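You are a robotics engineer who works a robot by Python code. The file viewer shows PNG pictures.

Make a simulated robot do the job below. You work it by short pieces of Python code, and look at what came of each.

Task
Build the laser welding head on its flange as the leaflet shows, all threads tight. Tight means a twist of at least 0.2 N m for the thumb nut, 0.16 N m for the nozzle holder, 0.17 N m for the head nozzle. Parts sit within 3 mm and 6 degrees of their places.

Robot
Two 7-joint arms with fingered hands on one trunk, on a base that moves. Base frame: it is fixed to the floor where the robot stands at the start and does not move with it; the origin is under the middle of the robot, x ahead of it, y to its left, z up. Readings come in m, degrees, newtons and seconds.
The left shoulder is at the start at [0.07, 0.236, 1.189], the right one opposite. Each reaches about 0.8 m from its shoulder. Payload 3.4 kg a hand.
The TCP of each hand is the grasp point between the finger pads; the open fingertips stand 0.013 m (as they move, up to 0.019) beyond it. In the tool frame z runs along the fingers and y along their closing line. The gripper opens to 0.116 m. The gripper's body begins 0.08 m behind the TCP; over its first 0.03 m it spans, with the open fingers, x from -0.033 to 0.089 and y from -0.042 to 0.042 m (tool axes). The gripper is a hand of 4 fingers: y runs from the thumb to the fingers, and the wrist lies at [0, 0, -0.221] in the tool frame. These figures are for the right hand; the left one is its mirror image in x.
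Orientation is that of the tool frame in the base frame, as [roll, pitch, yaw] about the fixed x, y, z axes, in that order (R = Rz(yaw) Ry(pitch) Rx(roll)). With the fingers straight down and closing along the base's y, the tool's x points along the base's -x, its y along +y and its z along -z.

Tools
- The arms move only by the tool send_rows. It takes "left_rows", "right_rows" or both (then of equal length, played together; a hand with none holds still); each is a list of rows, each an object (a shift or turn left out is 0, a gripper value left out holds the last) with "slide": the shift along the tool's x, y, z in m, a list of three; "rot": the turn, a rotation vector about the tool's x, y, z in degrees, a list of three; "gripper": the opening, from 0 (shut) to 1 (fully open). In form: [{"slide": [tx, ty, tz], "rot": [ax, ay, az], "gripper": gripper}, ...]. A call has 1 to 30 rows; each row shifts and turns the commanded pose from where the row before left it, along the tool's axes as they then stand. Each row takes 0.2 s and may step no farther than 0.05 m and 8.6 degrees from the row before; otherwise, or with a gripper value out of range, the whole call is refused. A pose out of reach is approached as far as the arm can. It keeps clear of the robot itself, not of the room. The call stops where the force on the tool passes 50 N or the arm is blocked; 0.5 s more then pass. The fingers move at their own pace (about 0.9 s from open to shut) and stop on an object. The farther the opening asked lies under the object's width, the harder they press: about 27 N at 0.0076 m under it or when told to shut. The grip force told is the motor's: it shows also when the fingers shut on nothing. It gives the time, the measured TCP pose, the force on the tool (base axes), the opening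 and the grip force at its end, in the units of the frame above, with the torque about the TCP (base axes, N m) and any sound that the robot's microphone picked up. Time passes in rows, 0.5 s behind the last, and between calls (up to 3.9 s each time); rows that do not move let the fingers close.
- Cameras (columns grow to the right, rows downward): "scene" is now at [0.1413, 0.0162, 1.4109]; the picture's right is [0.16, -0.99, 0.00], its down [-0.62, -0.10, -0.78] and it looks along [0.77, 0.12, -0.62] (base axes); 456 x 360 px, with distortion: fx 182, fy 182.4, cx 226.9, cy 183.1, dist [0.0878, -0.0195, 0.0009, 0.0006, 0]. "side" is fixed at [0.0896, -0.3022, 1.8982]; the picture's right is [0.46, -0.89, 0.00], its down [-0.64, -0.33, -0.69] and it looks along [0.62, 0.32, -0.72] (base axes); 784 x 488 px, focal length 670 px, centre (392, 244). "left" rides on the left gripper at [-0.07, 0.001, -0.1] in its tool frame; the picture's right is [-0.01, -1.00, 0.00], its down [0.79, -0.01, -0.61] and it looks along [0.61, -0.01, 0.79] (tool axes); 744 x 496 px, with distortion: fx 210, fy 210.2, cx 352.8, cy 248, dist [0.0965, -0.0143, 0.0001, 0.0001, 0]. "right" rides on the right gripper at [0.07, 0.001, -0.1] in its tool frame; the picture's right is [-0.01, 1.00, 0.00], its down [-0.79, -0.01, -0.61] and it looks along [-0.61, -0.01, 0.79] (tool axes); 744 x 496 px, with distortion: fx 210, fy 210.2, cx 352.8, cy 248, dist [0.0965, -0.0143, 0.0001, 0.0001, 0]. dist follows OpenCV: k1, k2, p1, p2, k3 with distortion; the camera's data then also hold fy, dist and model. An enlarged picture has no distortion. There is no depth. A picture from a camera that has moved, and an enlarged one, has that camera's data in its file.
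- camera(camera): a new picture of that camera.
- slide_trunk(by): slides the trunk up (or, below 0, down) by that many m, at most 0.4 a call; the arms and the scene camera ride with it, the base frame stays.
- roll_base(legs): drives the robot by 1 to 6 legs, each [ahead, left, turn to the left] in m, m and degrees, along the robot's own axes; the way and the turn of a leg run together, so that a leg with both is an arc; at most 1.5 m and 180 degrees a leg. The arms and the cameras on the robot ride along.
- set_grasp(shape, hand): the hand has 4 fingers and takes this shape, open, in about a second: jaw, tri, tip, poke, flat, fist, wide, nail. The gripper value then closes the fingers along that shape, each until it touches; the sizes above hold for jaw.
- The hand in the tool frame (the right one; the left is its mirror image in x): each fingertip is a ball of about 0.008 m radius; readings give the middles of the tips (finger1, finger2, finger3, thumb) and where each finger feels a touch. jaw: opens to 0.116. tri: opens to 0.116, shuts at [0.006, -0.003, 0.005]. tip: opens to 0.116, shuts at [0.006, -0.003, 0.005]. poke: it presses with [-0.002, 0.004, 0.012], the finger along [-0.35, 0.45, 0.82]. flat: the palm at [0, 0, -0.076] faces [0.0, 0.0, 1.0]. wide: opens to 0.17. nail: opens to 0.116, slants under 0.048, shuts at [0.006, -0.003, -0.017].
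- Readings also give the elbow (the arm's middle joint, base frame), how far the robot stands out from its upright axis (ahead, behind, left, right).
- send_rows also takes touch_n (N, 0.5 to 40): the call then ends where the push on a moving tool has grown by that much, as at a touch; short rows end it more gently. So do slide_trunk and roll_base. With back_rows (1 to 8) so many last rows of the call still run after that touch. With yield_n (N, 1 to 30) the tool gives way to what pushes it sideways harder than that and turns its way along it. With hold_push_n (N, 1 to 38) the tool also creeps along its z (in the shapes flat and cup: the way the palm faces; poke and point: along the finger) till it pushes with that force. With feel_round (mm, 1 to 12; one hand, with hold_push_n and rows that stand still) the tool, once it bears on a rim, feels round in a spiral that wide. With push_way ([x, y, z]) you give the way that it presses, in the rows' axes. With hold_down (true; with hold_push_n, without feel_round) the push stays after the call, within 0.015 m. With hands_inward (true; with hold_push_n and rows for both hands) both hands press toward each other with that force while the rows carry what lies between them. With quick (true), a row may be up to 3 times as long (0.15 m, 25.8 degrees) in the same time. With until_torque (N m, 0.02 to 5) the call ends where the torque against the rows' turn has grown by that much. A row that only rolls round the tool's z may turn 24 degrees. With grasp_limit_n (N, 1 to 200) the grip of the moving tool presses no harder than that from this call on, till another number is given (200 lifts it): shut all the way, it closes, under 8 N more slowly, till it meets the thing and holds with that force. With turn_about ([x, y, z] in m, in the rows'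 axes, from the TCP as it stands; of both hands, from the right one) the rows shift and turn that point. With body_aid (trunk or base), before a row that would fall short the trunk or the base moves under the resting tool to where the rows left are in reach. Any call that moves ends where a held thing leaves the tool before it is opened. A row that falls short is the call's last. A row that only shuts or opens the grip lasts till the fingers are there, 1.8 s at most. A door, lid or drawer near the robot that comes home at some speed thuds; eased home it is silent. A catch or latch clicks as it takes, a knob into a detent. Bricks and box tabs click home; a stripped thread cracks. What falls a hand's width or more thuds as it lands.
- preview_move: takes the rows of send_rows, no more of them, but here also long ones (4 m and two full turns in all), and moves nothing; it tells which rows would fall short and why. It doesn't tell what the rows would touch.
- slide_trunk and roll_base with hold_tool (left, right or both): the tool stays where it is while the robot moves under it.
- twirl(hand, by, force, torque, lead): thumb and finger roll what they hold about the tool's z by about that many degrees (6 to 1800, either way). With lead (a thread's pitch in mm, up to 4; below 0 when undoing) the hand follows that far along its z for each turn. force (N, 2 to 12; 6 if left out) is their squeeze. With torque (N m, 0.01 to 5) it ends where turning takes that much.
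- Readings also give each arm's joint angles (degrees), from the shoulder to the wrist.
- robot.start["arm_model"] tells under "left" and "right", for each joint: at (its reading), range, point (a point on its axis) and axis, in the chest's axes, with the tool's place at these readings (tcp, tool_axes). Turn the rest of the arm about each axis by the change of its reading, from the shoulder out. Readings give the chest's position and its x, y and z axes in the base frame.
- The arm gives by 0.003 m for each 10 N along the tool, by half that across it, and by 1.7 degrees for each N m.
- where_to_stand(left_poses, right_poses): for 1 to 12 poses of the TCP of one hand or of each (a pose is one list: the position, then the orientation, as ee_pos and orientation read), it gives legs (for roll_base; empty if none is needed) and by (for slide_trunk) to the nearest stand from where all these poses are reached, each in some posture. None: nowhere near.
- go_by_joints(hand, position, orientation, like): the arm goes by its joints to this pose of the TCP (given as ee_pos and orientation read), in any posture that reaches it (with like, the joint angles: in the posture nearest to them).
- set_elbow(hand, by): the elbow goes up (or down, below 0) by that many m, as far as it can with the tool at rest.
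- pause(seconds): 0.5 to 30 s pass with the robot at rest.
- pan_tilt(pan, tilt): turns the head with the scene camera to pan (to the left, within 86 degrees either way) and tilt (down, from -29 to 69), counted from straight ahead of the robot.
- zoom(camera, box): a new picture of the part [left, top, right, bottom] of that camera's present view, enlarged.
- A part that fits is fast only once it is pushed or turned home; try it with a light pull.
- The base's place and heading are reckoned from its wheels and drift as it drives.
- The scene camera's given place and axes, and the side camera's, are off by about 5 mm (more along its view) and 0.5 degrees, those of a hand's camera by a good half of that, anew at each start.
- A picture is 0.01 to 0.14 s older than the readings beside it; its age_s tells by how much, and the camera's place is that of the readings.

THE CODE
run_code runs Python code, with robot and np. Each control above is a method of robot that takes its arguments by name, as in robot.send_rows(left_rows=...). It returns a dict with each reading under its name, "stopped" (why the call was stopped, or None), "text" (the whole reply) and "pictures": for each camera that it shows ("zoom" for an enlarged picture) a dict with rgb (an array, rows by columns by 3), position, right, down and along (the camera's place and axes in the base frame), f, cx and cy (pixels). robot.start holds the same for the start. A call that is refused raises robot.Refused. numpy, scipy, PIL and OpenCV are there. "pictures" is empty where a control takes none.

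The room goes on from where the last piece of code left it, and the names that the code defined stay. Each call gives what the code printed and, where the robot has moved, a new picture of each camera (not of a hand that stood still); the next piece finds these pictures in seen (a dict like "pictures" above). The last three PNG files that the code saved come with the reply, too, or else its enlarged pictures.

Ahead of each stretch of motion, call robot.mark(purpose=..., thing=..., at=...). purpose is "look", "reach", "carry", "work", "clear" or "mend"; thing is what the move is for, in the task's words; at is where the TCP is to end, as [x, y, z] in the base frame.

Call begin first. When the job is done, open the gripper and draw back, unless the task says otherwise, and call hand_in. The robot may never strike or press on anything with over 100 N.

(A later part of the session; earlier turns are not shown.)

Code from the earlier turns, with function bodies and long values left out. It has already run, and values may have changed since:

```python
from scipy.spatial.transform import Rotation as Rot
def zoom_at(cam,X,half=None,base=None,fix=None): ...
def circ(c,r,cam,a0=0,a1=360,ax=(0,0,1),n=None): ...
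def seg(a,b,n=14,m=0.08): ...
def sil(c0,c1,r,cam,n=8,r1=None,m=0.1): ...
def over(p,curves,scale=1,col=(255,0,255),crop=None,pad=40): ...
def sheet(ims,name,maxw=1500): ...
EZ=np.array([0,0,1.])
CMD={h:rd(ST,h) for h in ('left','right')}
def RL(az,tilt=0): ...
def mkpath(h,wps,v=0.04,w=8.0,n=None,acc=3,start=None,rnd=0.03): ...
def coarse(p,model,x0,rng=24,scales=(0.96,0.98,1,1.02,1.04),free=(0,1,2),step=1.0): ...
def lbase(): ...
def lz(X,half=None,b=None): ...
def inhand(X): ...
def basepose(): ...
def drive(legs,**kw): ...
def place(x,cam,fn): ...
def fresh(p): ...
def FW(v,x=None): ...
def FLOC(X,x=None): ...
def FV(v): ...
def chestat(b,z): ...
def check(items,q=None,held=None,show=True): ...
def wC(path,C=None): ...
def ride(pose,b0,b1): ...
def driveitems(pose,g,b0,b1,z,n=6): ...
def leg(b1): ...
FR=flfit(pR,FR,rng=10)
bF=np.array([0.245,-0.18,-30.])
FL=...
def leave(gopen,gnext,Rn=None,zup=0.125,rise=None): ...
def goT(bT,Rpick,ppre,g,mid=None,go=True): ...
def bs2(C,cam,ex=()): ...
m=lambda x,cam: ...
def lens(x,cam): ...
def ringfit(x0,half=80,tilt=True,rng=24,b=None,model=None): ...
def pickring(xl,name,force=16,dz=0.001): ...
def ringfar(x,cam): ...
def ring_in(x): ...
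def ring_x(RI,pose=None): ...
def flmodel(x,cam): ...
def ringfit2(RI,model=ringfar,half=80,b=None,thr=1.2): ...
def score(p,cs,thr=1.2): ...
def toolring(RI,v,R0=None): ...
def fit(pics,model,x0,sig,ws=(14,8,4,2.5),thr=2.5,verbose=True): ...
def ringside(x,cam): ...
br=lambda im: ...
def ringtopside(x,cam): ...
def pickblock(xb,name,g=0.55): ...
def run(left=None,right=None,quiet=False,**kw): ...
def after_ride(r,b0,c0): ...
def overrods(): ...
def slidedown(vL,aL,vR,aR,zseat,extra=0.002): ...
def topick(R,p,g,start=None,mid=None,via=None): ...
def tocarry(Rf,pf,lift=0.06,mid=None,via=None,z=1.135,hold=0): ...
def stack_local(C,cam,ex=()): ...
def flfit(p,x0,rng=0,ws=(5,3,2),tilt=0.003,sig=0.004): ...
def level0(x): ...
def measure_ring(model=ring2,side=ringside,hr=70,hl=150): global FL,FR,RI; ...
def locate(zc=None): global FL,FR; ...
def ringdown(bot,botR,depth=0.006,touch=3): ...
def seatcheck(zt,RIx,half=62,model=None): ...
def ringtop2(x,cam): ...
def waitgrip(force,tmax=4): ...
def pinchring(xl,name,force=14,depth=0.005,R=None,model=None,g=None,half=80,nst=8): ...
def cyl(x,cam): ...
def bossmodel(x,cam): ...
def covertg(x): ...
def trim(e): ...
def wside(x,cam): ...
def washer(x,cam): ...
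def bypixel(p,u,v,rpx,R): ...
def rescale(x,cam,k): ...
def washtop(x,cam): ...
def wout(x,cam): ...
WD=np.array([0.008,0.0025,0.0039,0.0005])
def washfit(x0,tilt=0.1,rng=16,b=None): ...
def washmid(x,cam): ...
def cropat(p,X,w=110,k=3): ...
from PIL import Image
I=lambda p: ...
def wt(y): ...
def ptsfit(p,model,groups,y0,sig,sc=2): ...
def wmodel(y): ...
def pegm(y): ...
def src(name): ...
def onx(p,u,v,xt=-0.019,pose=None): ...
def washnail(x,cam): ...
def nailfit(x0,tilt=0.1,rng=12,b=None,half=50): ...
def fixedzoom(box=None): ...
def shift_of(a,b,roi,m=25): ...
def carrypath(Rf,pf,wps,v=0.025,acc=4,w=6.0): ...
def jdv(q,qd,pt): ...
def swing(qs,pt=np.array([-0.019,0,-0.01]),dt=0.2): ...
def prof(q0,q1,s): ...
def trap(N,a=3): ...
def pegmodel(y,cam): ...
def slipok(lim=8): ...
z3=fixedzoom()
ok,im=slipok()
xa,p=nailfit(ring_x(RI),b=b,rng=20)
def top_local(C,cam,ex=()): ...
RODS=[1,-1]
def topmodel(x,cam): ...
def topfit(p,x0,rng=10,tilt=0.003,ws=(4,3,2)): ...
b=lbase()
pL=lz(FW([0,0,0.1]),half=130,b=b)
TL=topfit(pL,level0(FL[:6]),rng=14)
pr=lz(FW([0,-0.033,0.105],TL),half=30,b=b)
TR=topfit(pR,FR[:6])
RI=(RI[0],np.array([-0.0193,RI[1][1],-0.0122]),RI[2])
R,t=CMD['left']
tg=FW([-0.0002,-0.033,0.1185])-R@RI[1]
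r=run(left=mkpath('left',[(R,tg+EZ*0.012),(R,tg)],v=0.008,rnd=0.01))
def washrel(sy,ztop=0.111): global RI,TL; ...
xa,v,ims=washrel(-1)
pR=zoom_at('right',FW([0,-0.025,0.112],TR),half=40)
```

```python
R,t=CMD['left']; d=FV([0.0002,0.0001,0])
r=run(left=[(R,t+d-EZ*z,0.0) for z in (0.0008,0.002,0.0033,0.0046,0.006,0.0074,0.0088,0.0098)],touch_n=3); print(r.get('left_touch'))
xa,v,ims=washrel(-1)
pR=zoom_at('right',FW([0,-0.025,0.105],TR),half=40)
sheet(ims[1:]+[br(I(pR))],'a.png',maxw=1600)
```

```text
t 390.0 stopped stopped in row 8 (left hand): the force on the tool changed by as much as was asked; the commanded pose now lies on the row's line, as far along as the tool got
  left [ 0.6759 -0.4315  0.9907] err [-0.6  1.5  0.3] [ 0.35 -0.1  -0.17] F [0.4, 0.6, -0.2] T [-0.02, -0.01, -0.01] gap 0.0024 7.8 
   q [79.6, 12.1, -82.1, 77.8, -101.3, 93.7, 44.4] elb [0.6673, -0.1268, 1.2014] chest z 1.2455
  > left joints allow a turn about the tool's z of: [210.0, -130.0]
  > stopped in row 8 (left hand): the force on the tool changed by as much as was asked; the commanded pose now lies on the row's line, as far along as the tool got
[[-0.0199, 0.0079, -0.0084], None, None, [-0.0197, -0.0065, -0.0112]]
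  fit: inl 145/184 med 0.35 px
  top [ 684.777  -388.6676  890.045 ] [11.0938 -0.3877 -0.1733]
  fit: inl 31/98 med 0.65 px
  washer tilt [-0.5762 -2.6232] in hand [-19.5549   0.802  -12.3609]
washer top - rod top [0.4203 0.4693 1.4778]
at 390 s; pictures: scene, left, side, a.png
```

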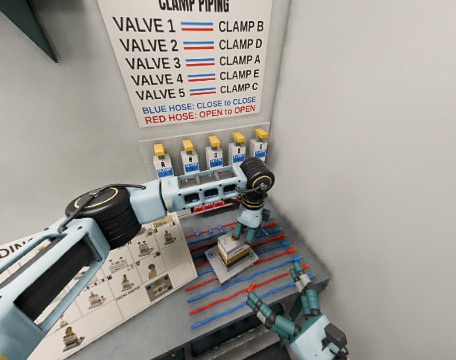

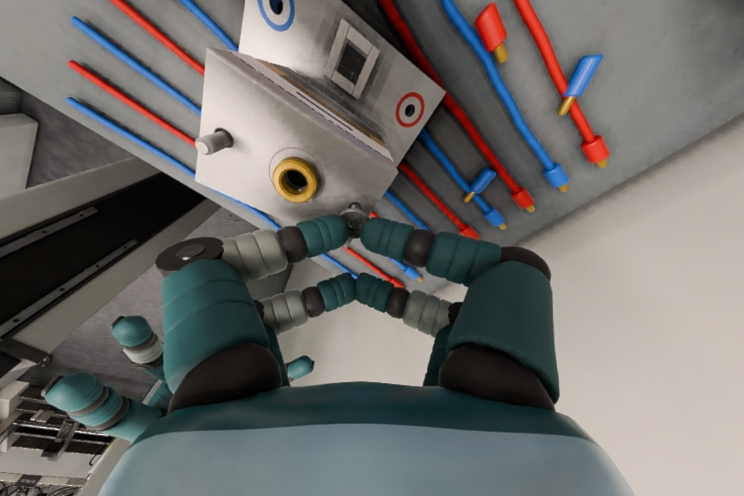

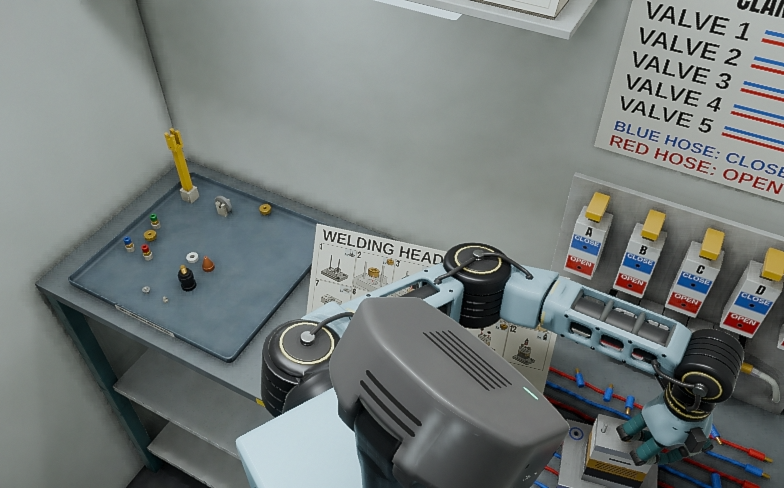

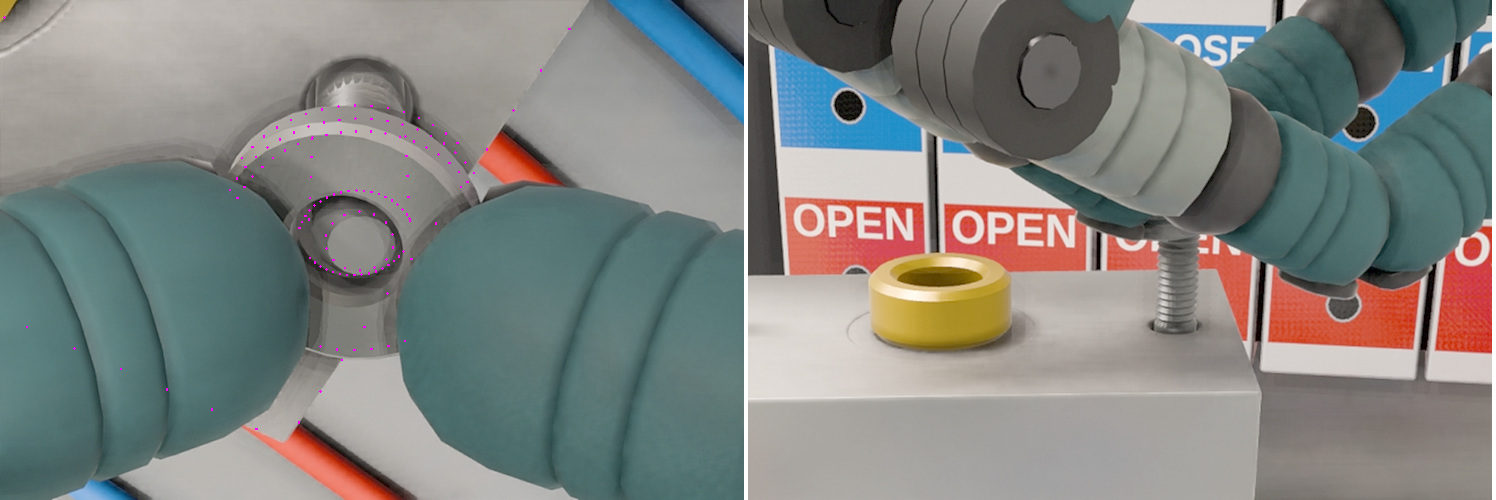

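```python
R,t=CMD['left']; d=R@np.array([0.0,-0.0003,0])
r=run(left=[(R,t+d-EZ*z,0.0) for z in (0.0007,0.0015,0.0023,0.0031,0.0036)],touch_n=3); print(r.get('left_touch'))
p=lz(ring_x(RI)[:3],half=40)
pR=zoom_at('right',FW([0,-0.025,0.105],TR),half=40)
sheet([br(I(p)),br(I(pR))],'a.png',maxw=1600)
```

```text
t 392.0 stopped None
  left [ 0.6761 -0.431   0.9875] err [-0.6  2.2  0.7] [ 0.35 -0.1  -0.17] F [0.5, 0.2, -0.6] T [-0.01, -0.01, 0.01] gap 0.0031 8.0 
   q [79.3, 12.2, -82.3, 77.9, -101.5, 93.3, 44.4] elb [0.67, -0.1255, 1.2009] chest z 1.2455
  > left joints allow a turn about the tool's z of: [210.0, -130.0]
[[-0.0187, 0.0072, -0.0099], None, None, [-0.0191, -0.0071, -0.0099]]
at 392 s; pictures: scene, left, side, a.png
```

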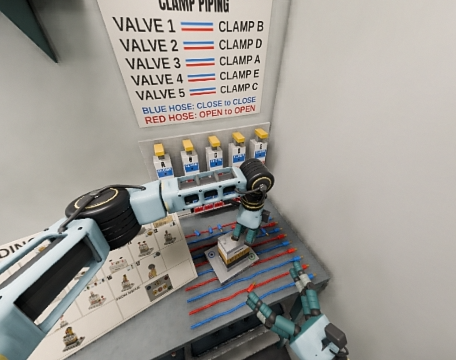

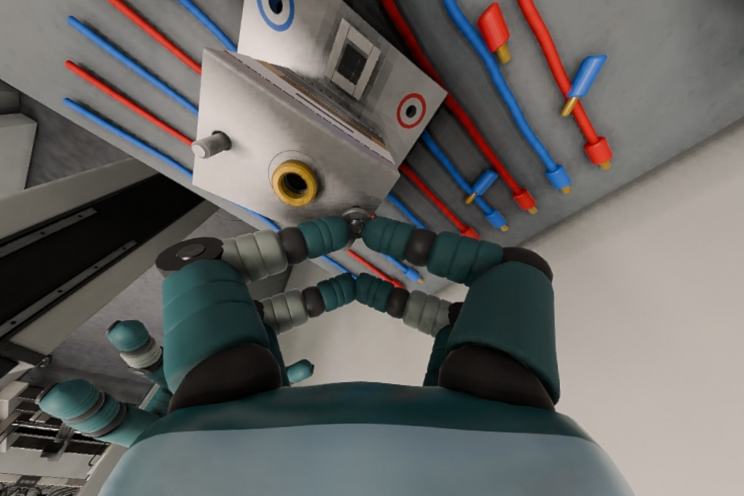

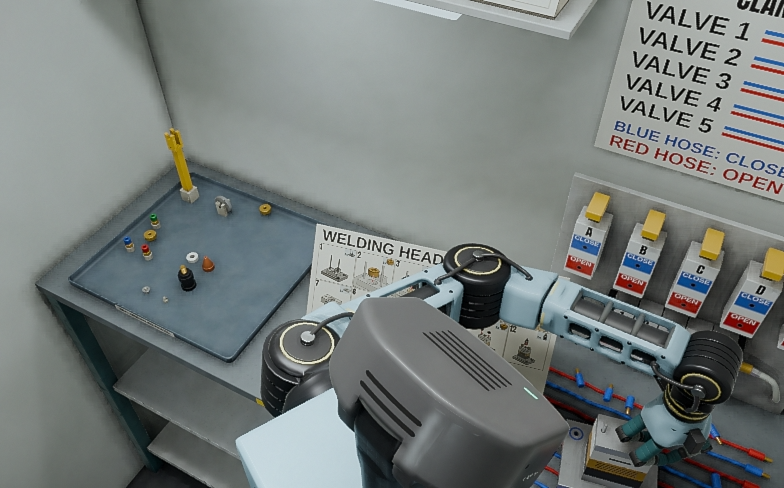

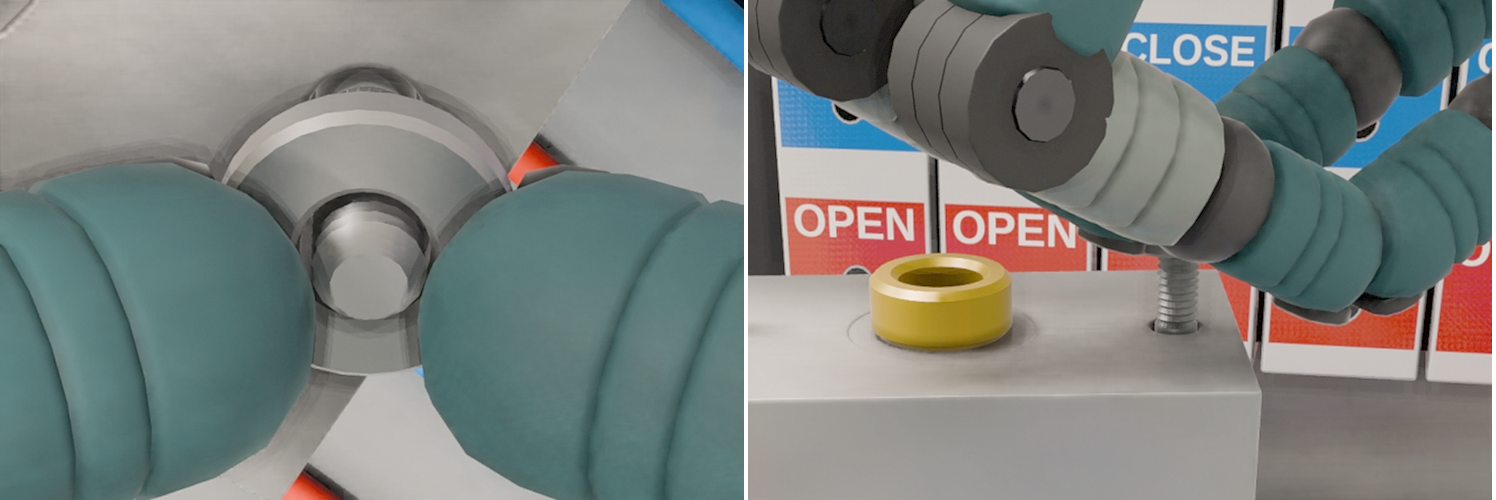

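```python
R,t=CMD['left']
robot.mark(purpose='clear',thing='first washer (step 10)',at=[0.635,-0.28,1.105])
r=run(left=[(R,t,0.1),(R,t,0.17),(R,t,0.2)],quiet=True)
p=lz(FW([0,-0.033,0.10],TL),half=45); pR=zoom_at('right',FW([0,-0.025,0.105],TR),half=40)
print(r['left_fingertips'],r.get('left_touch'))
sheet([br(I(p)),br(I(pR))],'a.png',maxw=1600)
```

```text
[[-0.0192, 0.0192, -0.017], [0.0184, 0.0201, -0.0175], [0.0196, -0.0183, -0.0172], [-0.0193, -0.0198, -0.0171]] None
at 394 s; pictures: scene, left, side, a.png
```

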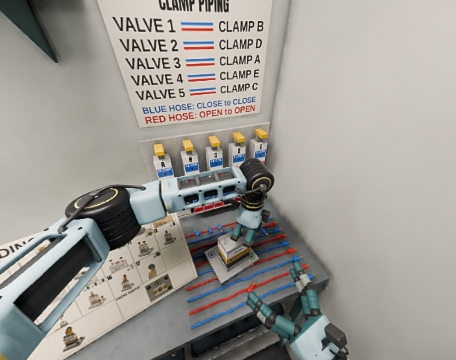

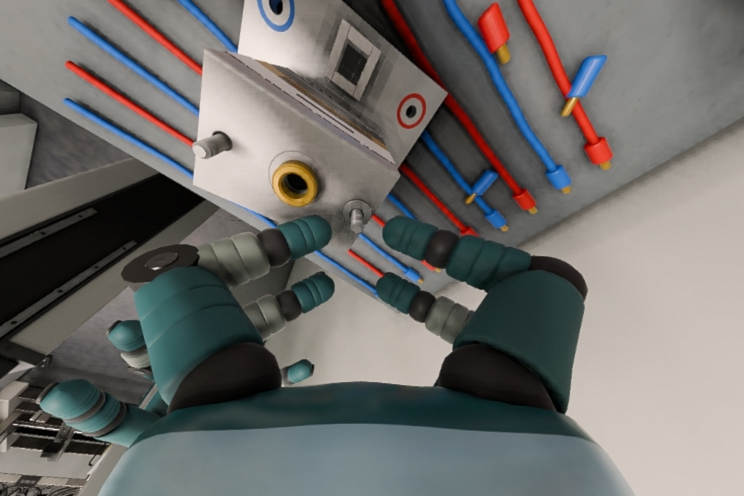

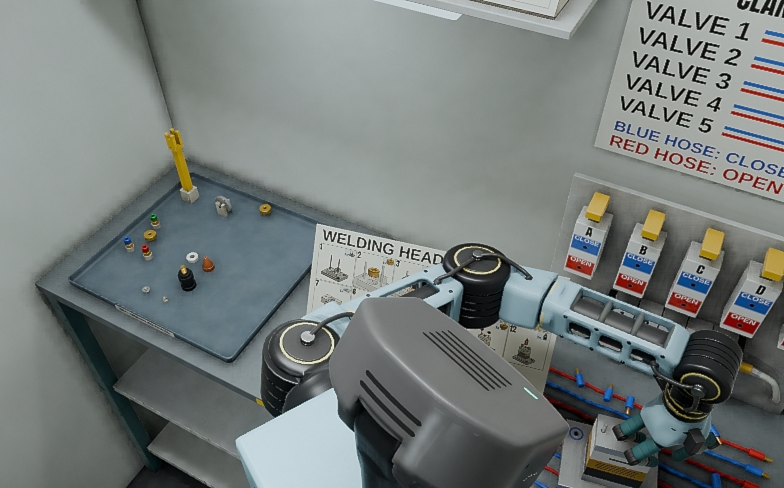

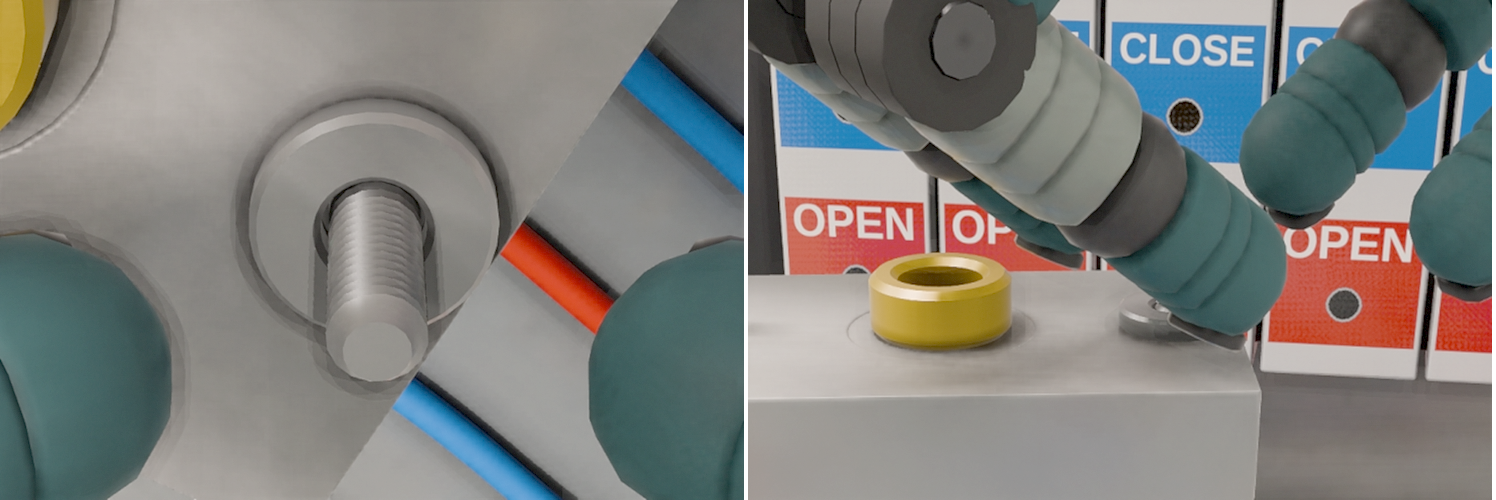

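```python
Rn=RL(10)
pa=leave(0.2,0.2,Rn,zup=0.115)[1:]; q=check([(a,b_,1.0,c) for a,b_,_,c in wC(pa[3:])])
bT=np.array([0.18,0.15,-30.]); q=check(driveitems(pa[-1][:2],1.0,basepose(),bT,1.25),q)
W1=np.array([0.635,0.549,0.867]); WN=np.array([-0.0193,0.0002,-0.0157])
st=ride(pa[-1][:2],basepose(),bT)
pb=topick(Rn,W1+EZ*0.028-Rn@WN,0.19,start=st,via=[0.59,0.22,1.10],mid=[0.605,0.39,1.02]); q=check([(a,b_,1.0,chestat(bT,1.25)) for a,b_,_ in pb],q)
```

```text
n 7 ik err 0.0 dq 11 qmin [ 83.  19. -78.  89. -96.  99.  27.] qmax [ 85.  41. -70. 118. -85. 106.  41.] end [ 85.  41. -70. 118. -85. 106.  27.] 
   {'hand-stack': (0.03, 0)}
n 6 ik err 0.0 dq 1 qmin [ 85.  41. -71. 117. -86. 106.  26.] qmax [ 85.  41. -71. 117. -86. 106.  26.] end [ 85.  41. -71. 117. -86. 106.  26.] 
   {}
n 18 ik err 0.0 dq 10 qmin [  72.   43. -110.  111.  -94.   55.  -63.] qmax [ 85. 129. -65. 142. -79. 106.  26.] end [  73.  123. -110.  111.  -94.   55.  -62.] 
   {'hand-bench': (0.013, 17)}
at 394 s; pictures: none, as the robot has not moved
```

```python
r=run(left=pa,quiet=True)
pZ=zoom_at('right',FW([0,0,0.10],TR),half=45)
robot.mark(purpose='reach',thing='second washer (step 10)',at=[float(a) for a in W1-Rn@WN])
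r=drive([leg(bT)])
pb=topick(Rn,W1+EZ*0.028-Rn@WN,0.19,via=[0.59,0.22,1.10],mid=[0.605,0.39,1.02]); r=run(left=pb)
b=lbase(); p=lz(W1,half=62,b=b); x=coarse(p,washer,np.r_[W1,WD,0,0],rng=70,scales=(0.96,0.98,1,1.02,1.04),step=2)
xw,p=washfit(x,tilt=0.002,b=b); print(xw)
sheet([I(pZ),over(p,washmid(xw,p))],'a.png',maxw=1600)
```

```text
t 399.0 stopped None
  left [0.5732 0.0594 1.1048] err [0. 0. 0.] [ 0.45 -0.23  0.1 ] F [0.7, -0.5, -0.8] T [-0.01, 0.02, -0.02] gap 0.0232 0.1 
   q [91.1, 41.8, -76.7, 118.6, -82.5, 102.4, 27.7] elb [0.634, 0.3492, 1.261] chest z 1.2499
  base [0.1806, 0.1484, -30.2] out [0.464, 0.263, 0.464, 0.463] [0.1816, 0.1495, 1.2499] -29.95
t 404.0 stopped None
  left [0.616  0.5455 0.8848] err [-0.   0.   5.5] [ 0.33 -0.14  0.  ] F [1.4, -0.3, -0.5] T [0.0, 0.0, -0.01] gap 0.0232 0.1 
   q [77.4, 125.5, -110.7, 112.7, -95.9, 58.5, -62.3] elb [0.3595, 0.5947, 1.2662] chest z 1.247
  > left joints allow a turn about the tool's z of: [110.0, -240.0]
  fit: inl 79/94 med 0.18 px
  washer tilt [0.0241 0.0257] in hand [-16.019   -3.346   18.6093]
[0.6324 0.5449 0.8607 0.008  0.0025 0.0039 0.0005 0.0004 0.0004]
at 404 s; pictures: scene, right, left, side, a.png
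```

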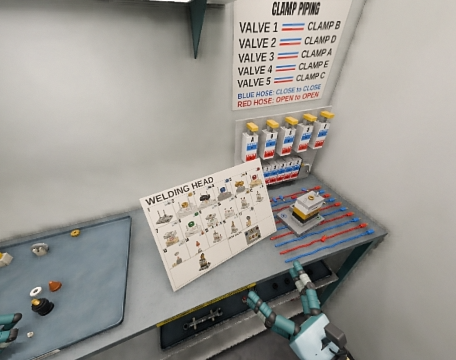

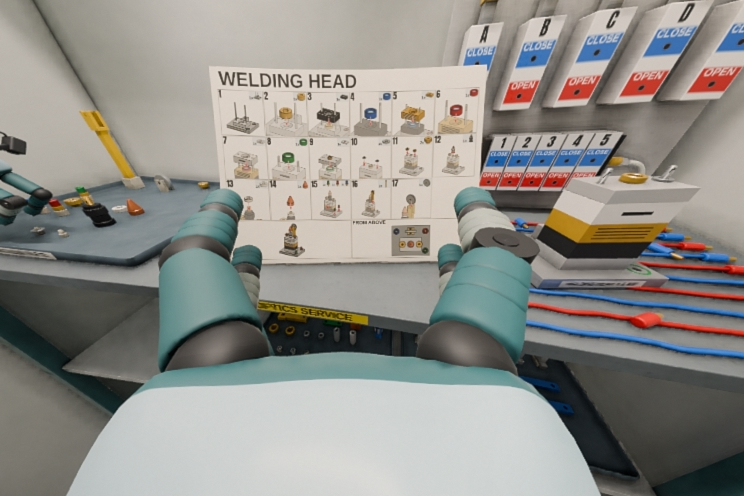

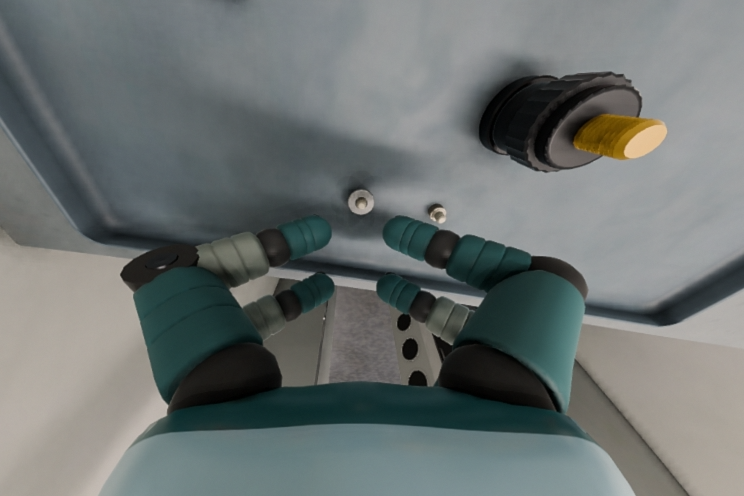

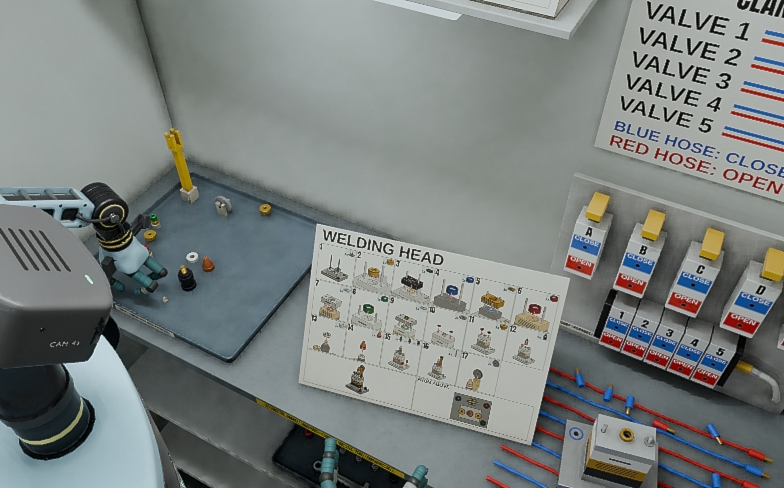

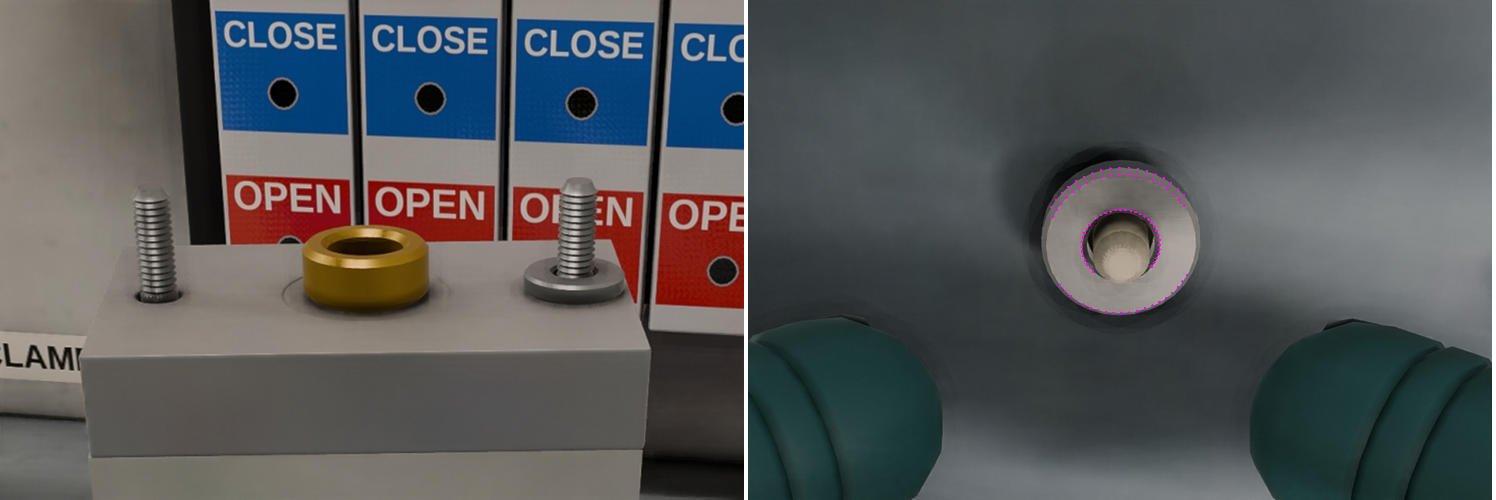

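```python
trim([0.33,-0.14]); WN=np.array([-0.0192,0.0002,-0.0162])
tg=xw[:3]-Rn@WN
r=run(left=mkpath('left',[(Rn,tg+EZ*0.018,0.18),(Rn,tg,0.17)],v=0.007,rnd=0.008,acc=2),quiet=True); print(r['left_force'],r.get('left_touch'))
xw,p=washfit(xw,tilt=0.003,rng=20); ims=[br(over(p,washmid(xw,p)))]
e=inhand(xw[:3])-WN
if np.abs(e).max()<0.002 and not r.get('left_touch'):
    R,t=CMD['left']; t2=t+R@e*0.8
    r=run(left=[(R,t2,0.16)]+[(R,t2,0.0)]*8,grasp_limit_n=8); print(r['left_fingertips'],r.get('left_touch'))
    z0=fixedzoom(); ims.append(br(Image.fromarray(z0))); xa,p=nailfit(xw)
sheet(ims,'a.png',maxw=1600)
```

```text
[-0.3, -0.8, 0.0] None
  fit: inl 88/94 med 0.16 px
  washer tilt [0.1326 0.0455] in hand [-20.4615   2.0369 -16.4792]
t 408.0 stopped None
  left [0.6151 0.5416 0.8498] err [ 0.9 -1.4  5.1] [-0.06 -0.21  0.1 ] F [0.3, 0.4, 4.5] T [-0.02, -0.06, 0.01] gap 0.0059 5.2 
   q [79.0, 121.5, -117.8, 109.5, -97.7, 53.0, -60.8] elb [0.3751, 0.593, 1.2589] chest z 1.2474
  > left joints allow a turn about the tool's z of: [110.0, -240.0]
[[-0.0186, 0.011, -0.0191], [0.0193, 0.006, -0.0178], [0.0191, -0.0063, -0.0183], [-0.0193, -0.0112, -0.019]] [[-0.0185, 0.0086, -0.0129], None, None, [-0.0193, -0.0075, -0.0131]]
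  fit: inl 39/98 med 0.44 px
  washer tilt [ 0.6238 -0.4168] in hand [-20.4509   0.2213 -16.9256]
at 408 s; pictures: scene, left, side, a.png
```

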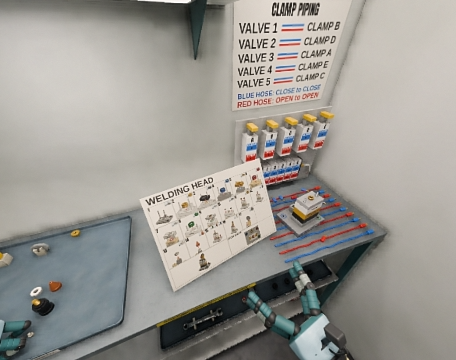

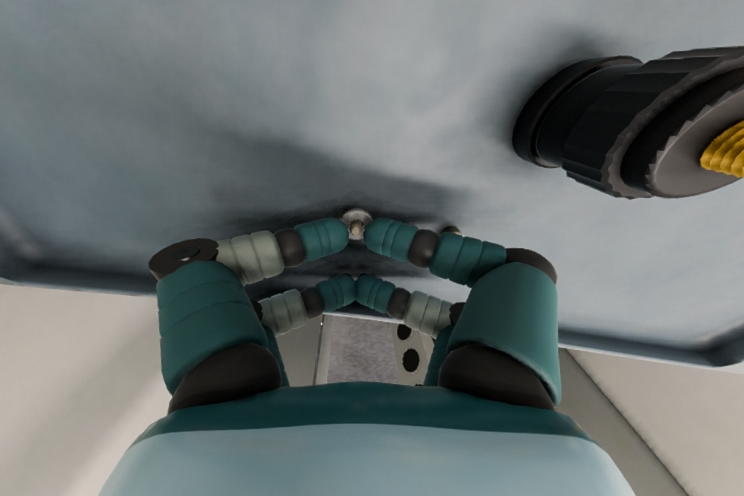

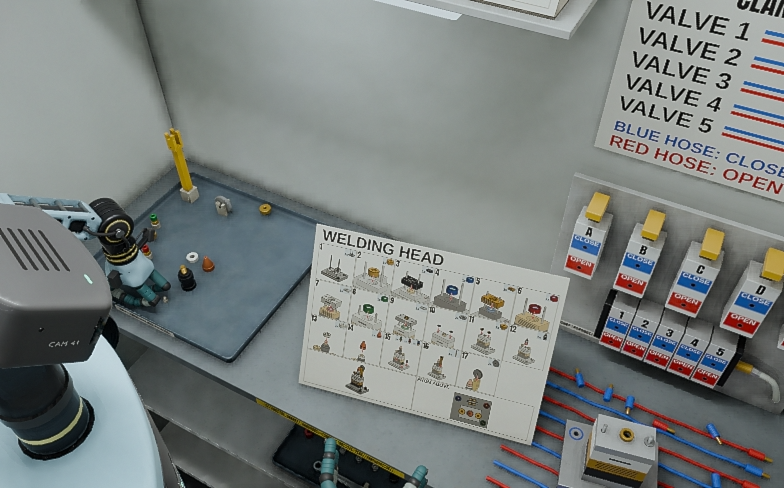

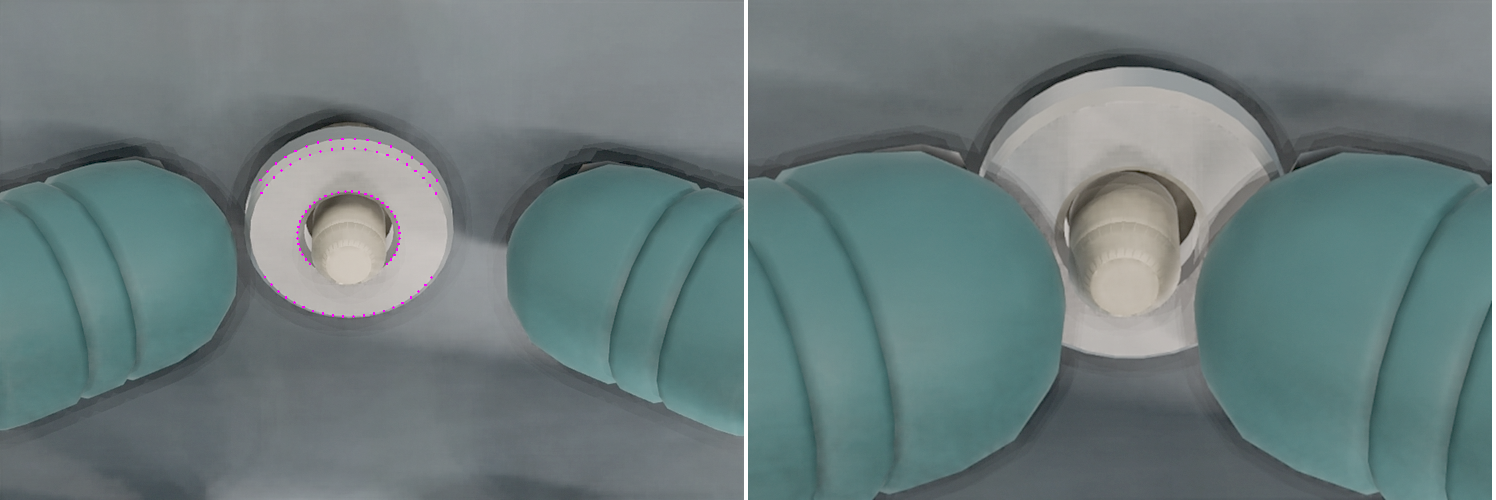

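```python
R,t=CMD['left']; d=R@np.array([0,0.0003,0])
robot.mark(purpose='carry',thing='second washer (step 10)',at=[0.66,-0.36,0.985])
r=run(left=[(R,t+d+EZ*z,0.0) for z in (0.001,0.003,0.0055,0.0085,0.012,0.015,0.018,0.02)]); print(r['left_fingertips'],r.get('left_touch'))
z2=fixedzoom()
R,t=CMD['left']; xa,p=nailfit(np.r_[t+R@np.array([-0.020,0,-0.0128]),WD,0,0],rng=20)
pr=zoom_at('right',xa[:3],half=25)
sheet([br(Image.fromarray(z2)),br(over(p,washnail(xa,p))),br(I(pr))],'a.png',maxw=1600)
```

```text
t 410.0 stopped None
  left [0.6142 0.5416 0.8686] err [ 0.  -1.7  3.9] [-0.21  0.06  0.1 ] F [-0.3, -0.2, 0.6] T [-0.01, 0.01, 0.0] gap 0.0033 7.8 
   q [78.0, 123.8, -114.1, 111.7, -96.7, 55.9, -61.5] elb [0.3681, 0.5942, 1.2615] chest z 1.2471
  > left joints allow a turn about the tool's z of: [110.0, -240.0]
[[-0.0193, 0.0111, -0.0182], [0.0193, 0.006, -0.0178], [0.0191, -0.0063, -0.0183], [-0.0193, -0.0105, -0.0173]] [[-0.0191, 0.0081, -0.0098], None, None, [-0.0188, -0.007, -0.0096]]
  fit: inl 51/98 med 0.56 px
  washer tilt [0.6358 2.6873] in hand [-20.6965   0.6624 -15.375 ]
at 410 s; pictures: scene, left, side, a.png
```

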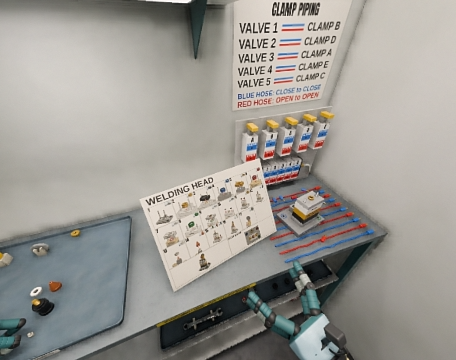

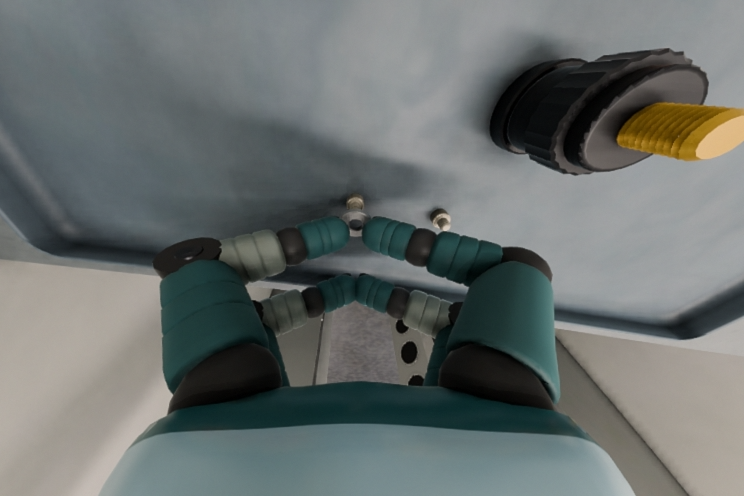

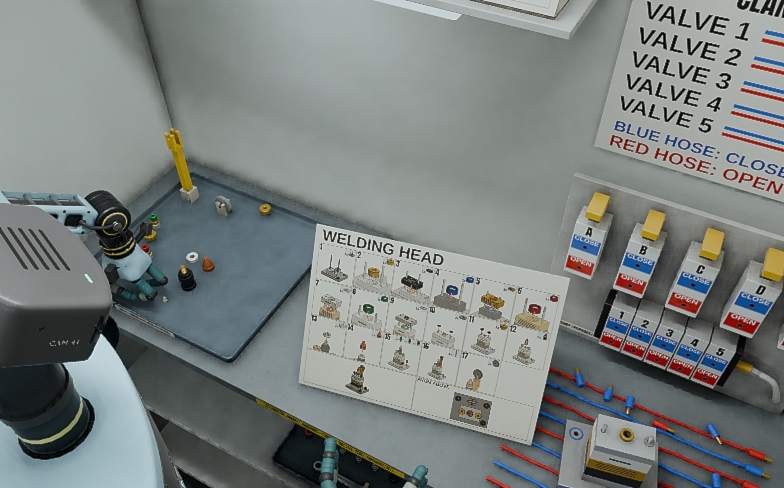

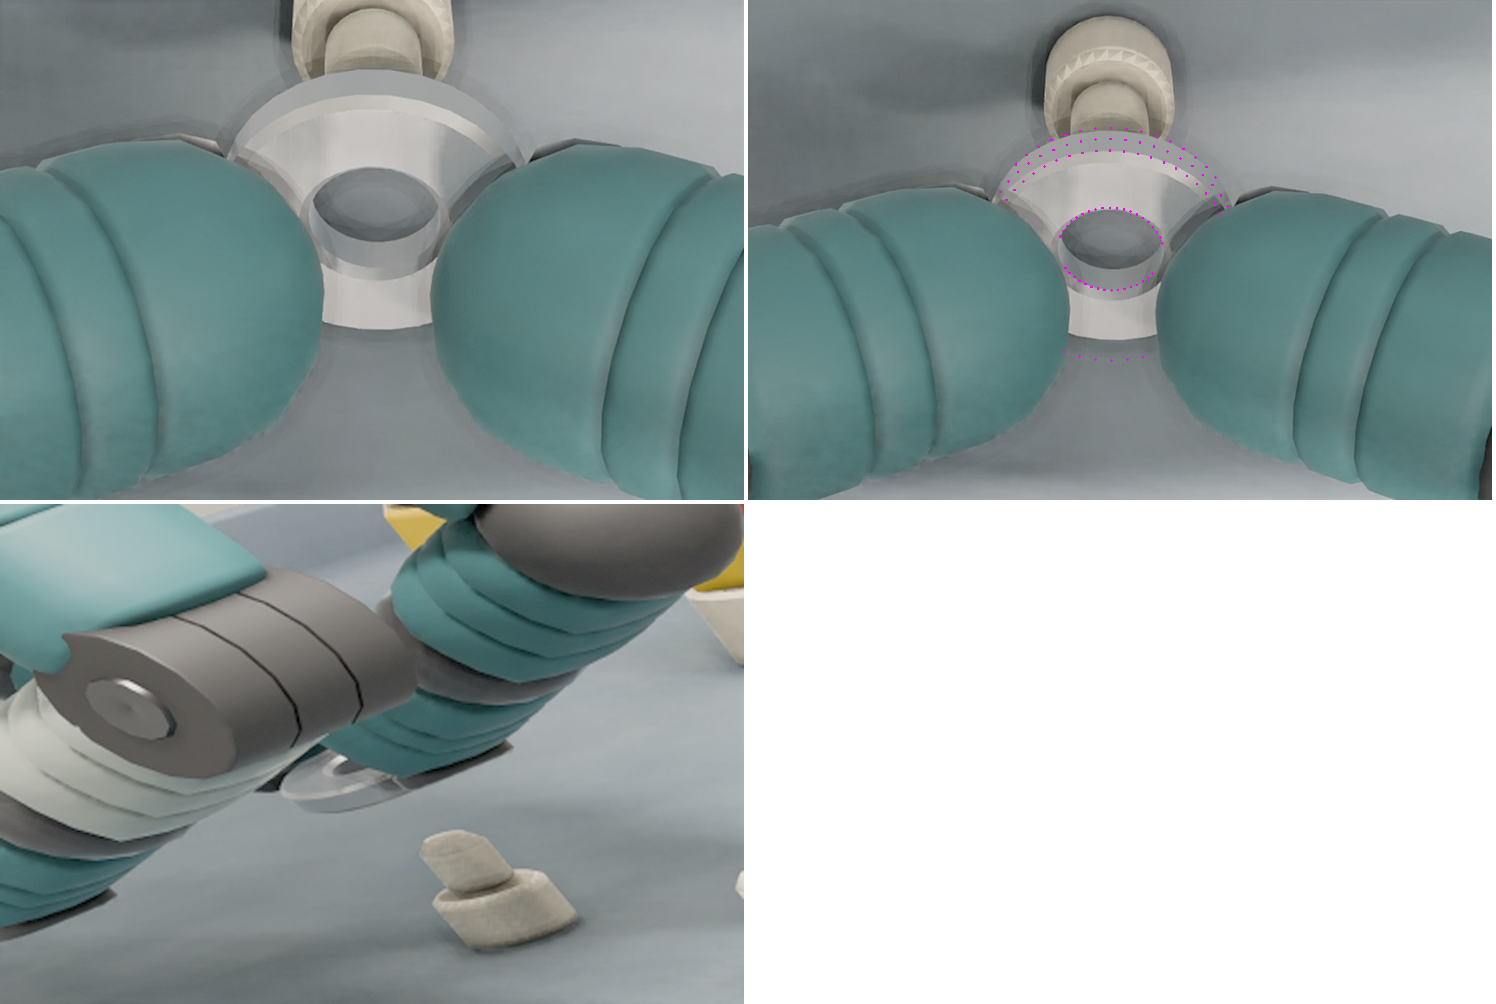

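```python
def nailfit2(RI0,tls=(0,4,8,12,16),b=None,base=np.array([0,0,-1.])):
    best=None; b=b or lbase(); R,t=CMD['left']
    p=lz(ring_x(RI0)[:3],half=45,b=b)
    for tl in tls:
        x0=ring_x((Rot.from_rotvec(np.radians([0,-tl,0])).apply(base),RI0[1],RI0[2]))
        x=coarse(p,washnail2,x0,rng=22,scales=(0.98,0.99,1,1.01,1.02))
        x=fit([p],washnail2,x,[.002,.004,.002,0,0,0,0,0.1,0.1],ws=(3,2.5,2),thr=1.5,verbose=False); sc=score(p,washnail2(x,p))
        if best is None or sc>best[0]: best=(sc,x)
    sc,x=best; a=R.T@np.r_[x[7:],1]; print('  washer sc %.2f'%sc,'tool tilt',np.degrees(a[:2]),'in hand',inhand(x[:3])*1000); return x,p
def washnail2(x,cam):
    c=x[:3];R,h,ri,ch=x[3:7]; ax=np.array([x[7],x[8],1.])/np.linalg.norm([x[7],x[8],1.])
    return [circ(c,R-ch,cam,-60,60,ax),circ(c-ax*ch,R,cam,160,200,ax),circ(c-ax*ch,R,cam,-65,65,ax),circ(c-ax*(h-0.0003),R,cam,-55,55,ax),circ(c,ri,cam,130,230,ax,n=16),circ(c-ax*(h-0.0003),ri-ch,cam,130,230,ax,n=16)]
xa,p=nailfit2((None,np.array([-0.0195,0.0005,-0.0125]),WD)); RI=ring_in(xa); ims=[br(over(p,washnail2(xa,p)))]
R,t=CMD['left']
pa=mkpath('left',[(R,t+np.array([0,-0.002,0.035])),(RL(12),np.array([0.612,0.41,0.975]))],v=0.012,acc=3,rnd=0.02); print(len(pa))
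r=run(left=pa); print(r['left_fingertips'],r.get('left_touch'))
z3=fixedzoom(); print('washer',shift_of(z2,z3,(290,60,470,230),m=45),'left tip',shift_of(z2,z3,(120,120,300,420)),'right tip',shift_of(z2,z3,(470,150,660,420)))
pr=zoom_at('right',ring_x(RI)[:3],half=25)
sheet(ims+[br(Image.fromarray(z3)),br(I(pr))],'a.png',maxw=1600)
```

```text
Traceback (most recent call last):
  File "code146", line 13, in <module>
    xa,p=nailfit2((None,np.array([-0.0195,0.0005,-0.0125]),WD)); RI=ring_in(xa); ims=[br(over(p,washnail2(xa,p)))]
         ~~~~~~~~^^^^^^^^^^^^^^^^^^^^^^^^^^^^^^^^^^^^^^^^^^^^^^
  File "code146", line 3, in nailfit2
    p=lz(ring_x(RI0)[:3],half=45,b=b)
         ~~~~~~^^^^^
  File "code51", line 6, in ring_x
    R,t=pose or CMD['left']; ax=R@RI[0]; return np.r_[t+R@RI[1],RI[2],ax[:2]/ax[2]]
                                ~^~~~~~
ValueError: matmul: Input operand 1 does not have enough dimensions (has 0, gufunc core with signature (n?,k),(k,m?)->(n?,m?) requires 1)
at 410 s; pictures: none, as the robot has not moved
```

```python
xa,p=nailfit2((np.array([0,0,-1.]),np.array([-0.0195,0.0005,-0.0125]),WD)); RI=ring_in(xa); ims=[br(over(p,washnail2(xa,p)))]
R,t=CMD['left']
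pa=mkpath('left',[(R,t+np.array([0,-0.002,0.035])),(RL(12),np.array([0.612,0.41,0.975]))],v=0.012,acc=3,rnd=0.02); print(len(pa))
r=run(left=pa); print(r['left_fingertips'],r.get('left_touch'))
z3=fixedzoom(); print('washer',shift_of(z2,z3,(290,60,470,230),m=45),'left tip',shift_of(z2,z3,(120,120,300,420)),'right tip',shift_of(z2,z3,(470,150,660,420)))
pr=zoom_at('right',ring_x(RI)[:3],half=25)
sheet(ims+[br(Image.fromarray(z3)),br(I(pr))],'a.png',maxw=1600)
```

```text
washer sc 0.58 tool tilt [13.2338  1.0961] in hand [-20.9575   0.5928 -15.1366]
19
t 414.3 stopped None
  left [0.6111 0.4103 0.9802] err [-0.9  0.3  5.2] [ 0.22 -0.06  0.2 ] F [-0.4, 0.1, -0.4] T [0.01, 0.02, -0.01] gap 0.0033 7.6 
   q [79.3, 122.5, -93.1, 136.1, -95.0, 77.6, -33.9] elb [0.373, 0.5927, 1.2706] chest z 1.2481
  > left joints allow a turn about the tool's z of: [130.0, -200.0]
[[-0.0193, 0.0111, -0.0182], [0.0193, 0.006, -0.0178], [0.0191, -0.0063, -0.0183], [-0.0193, -0.0105, -0.0173]] [[-0.0191, 0.0079, -0.0096], None, None, [-0.0195, -0.0063, -0.0106]]
washer (np.int64(0), np.int64(0), 0.65) left tip (np.int64(0), np.int64(0), 0.6) right tip (np.int64(0), np.int64(0), 0.85)
at 414 s; pictures: scene, left, side, a.png
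```

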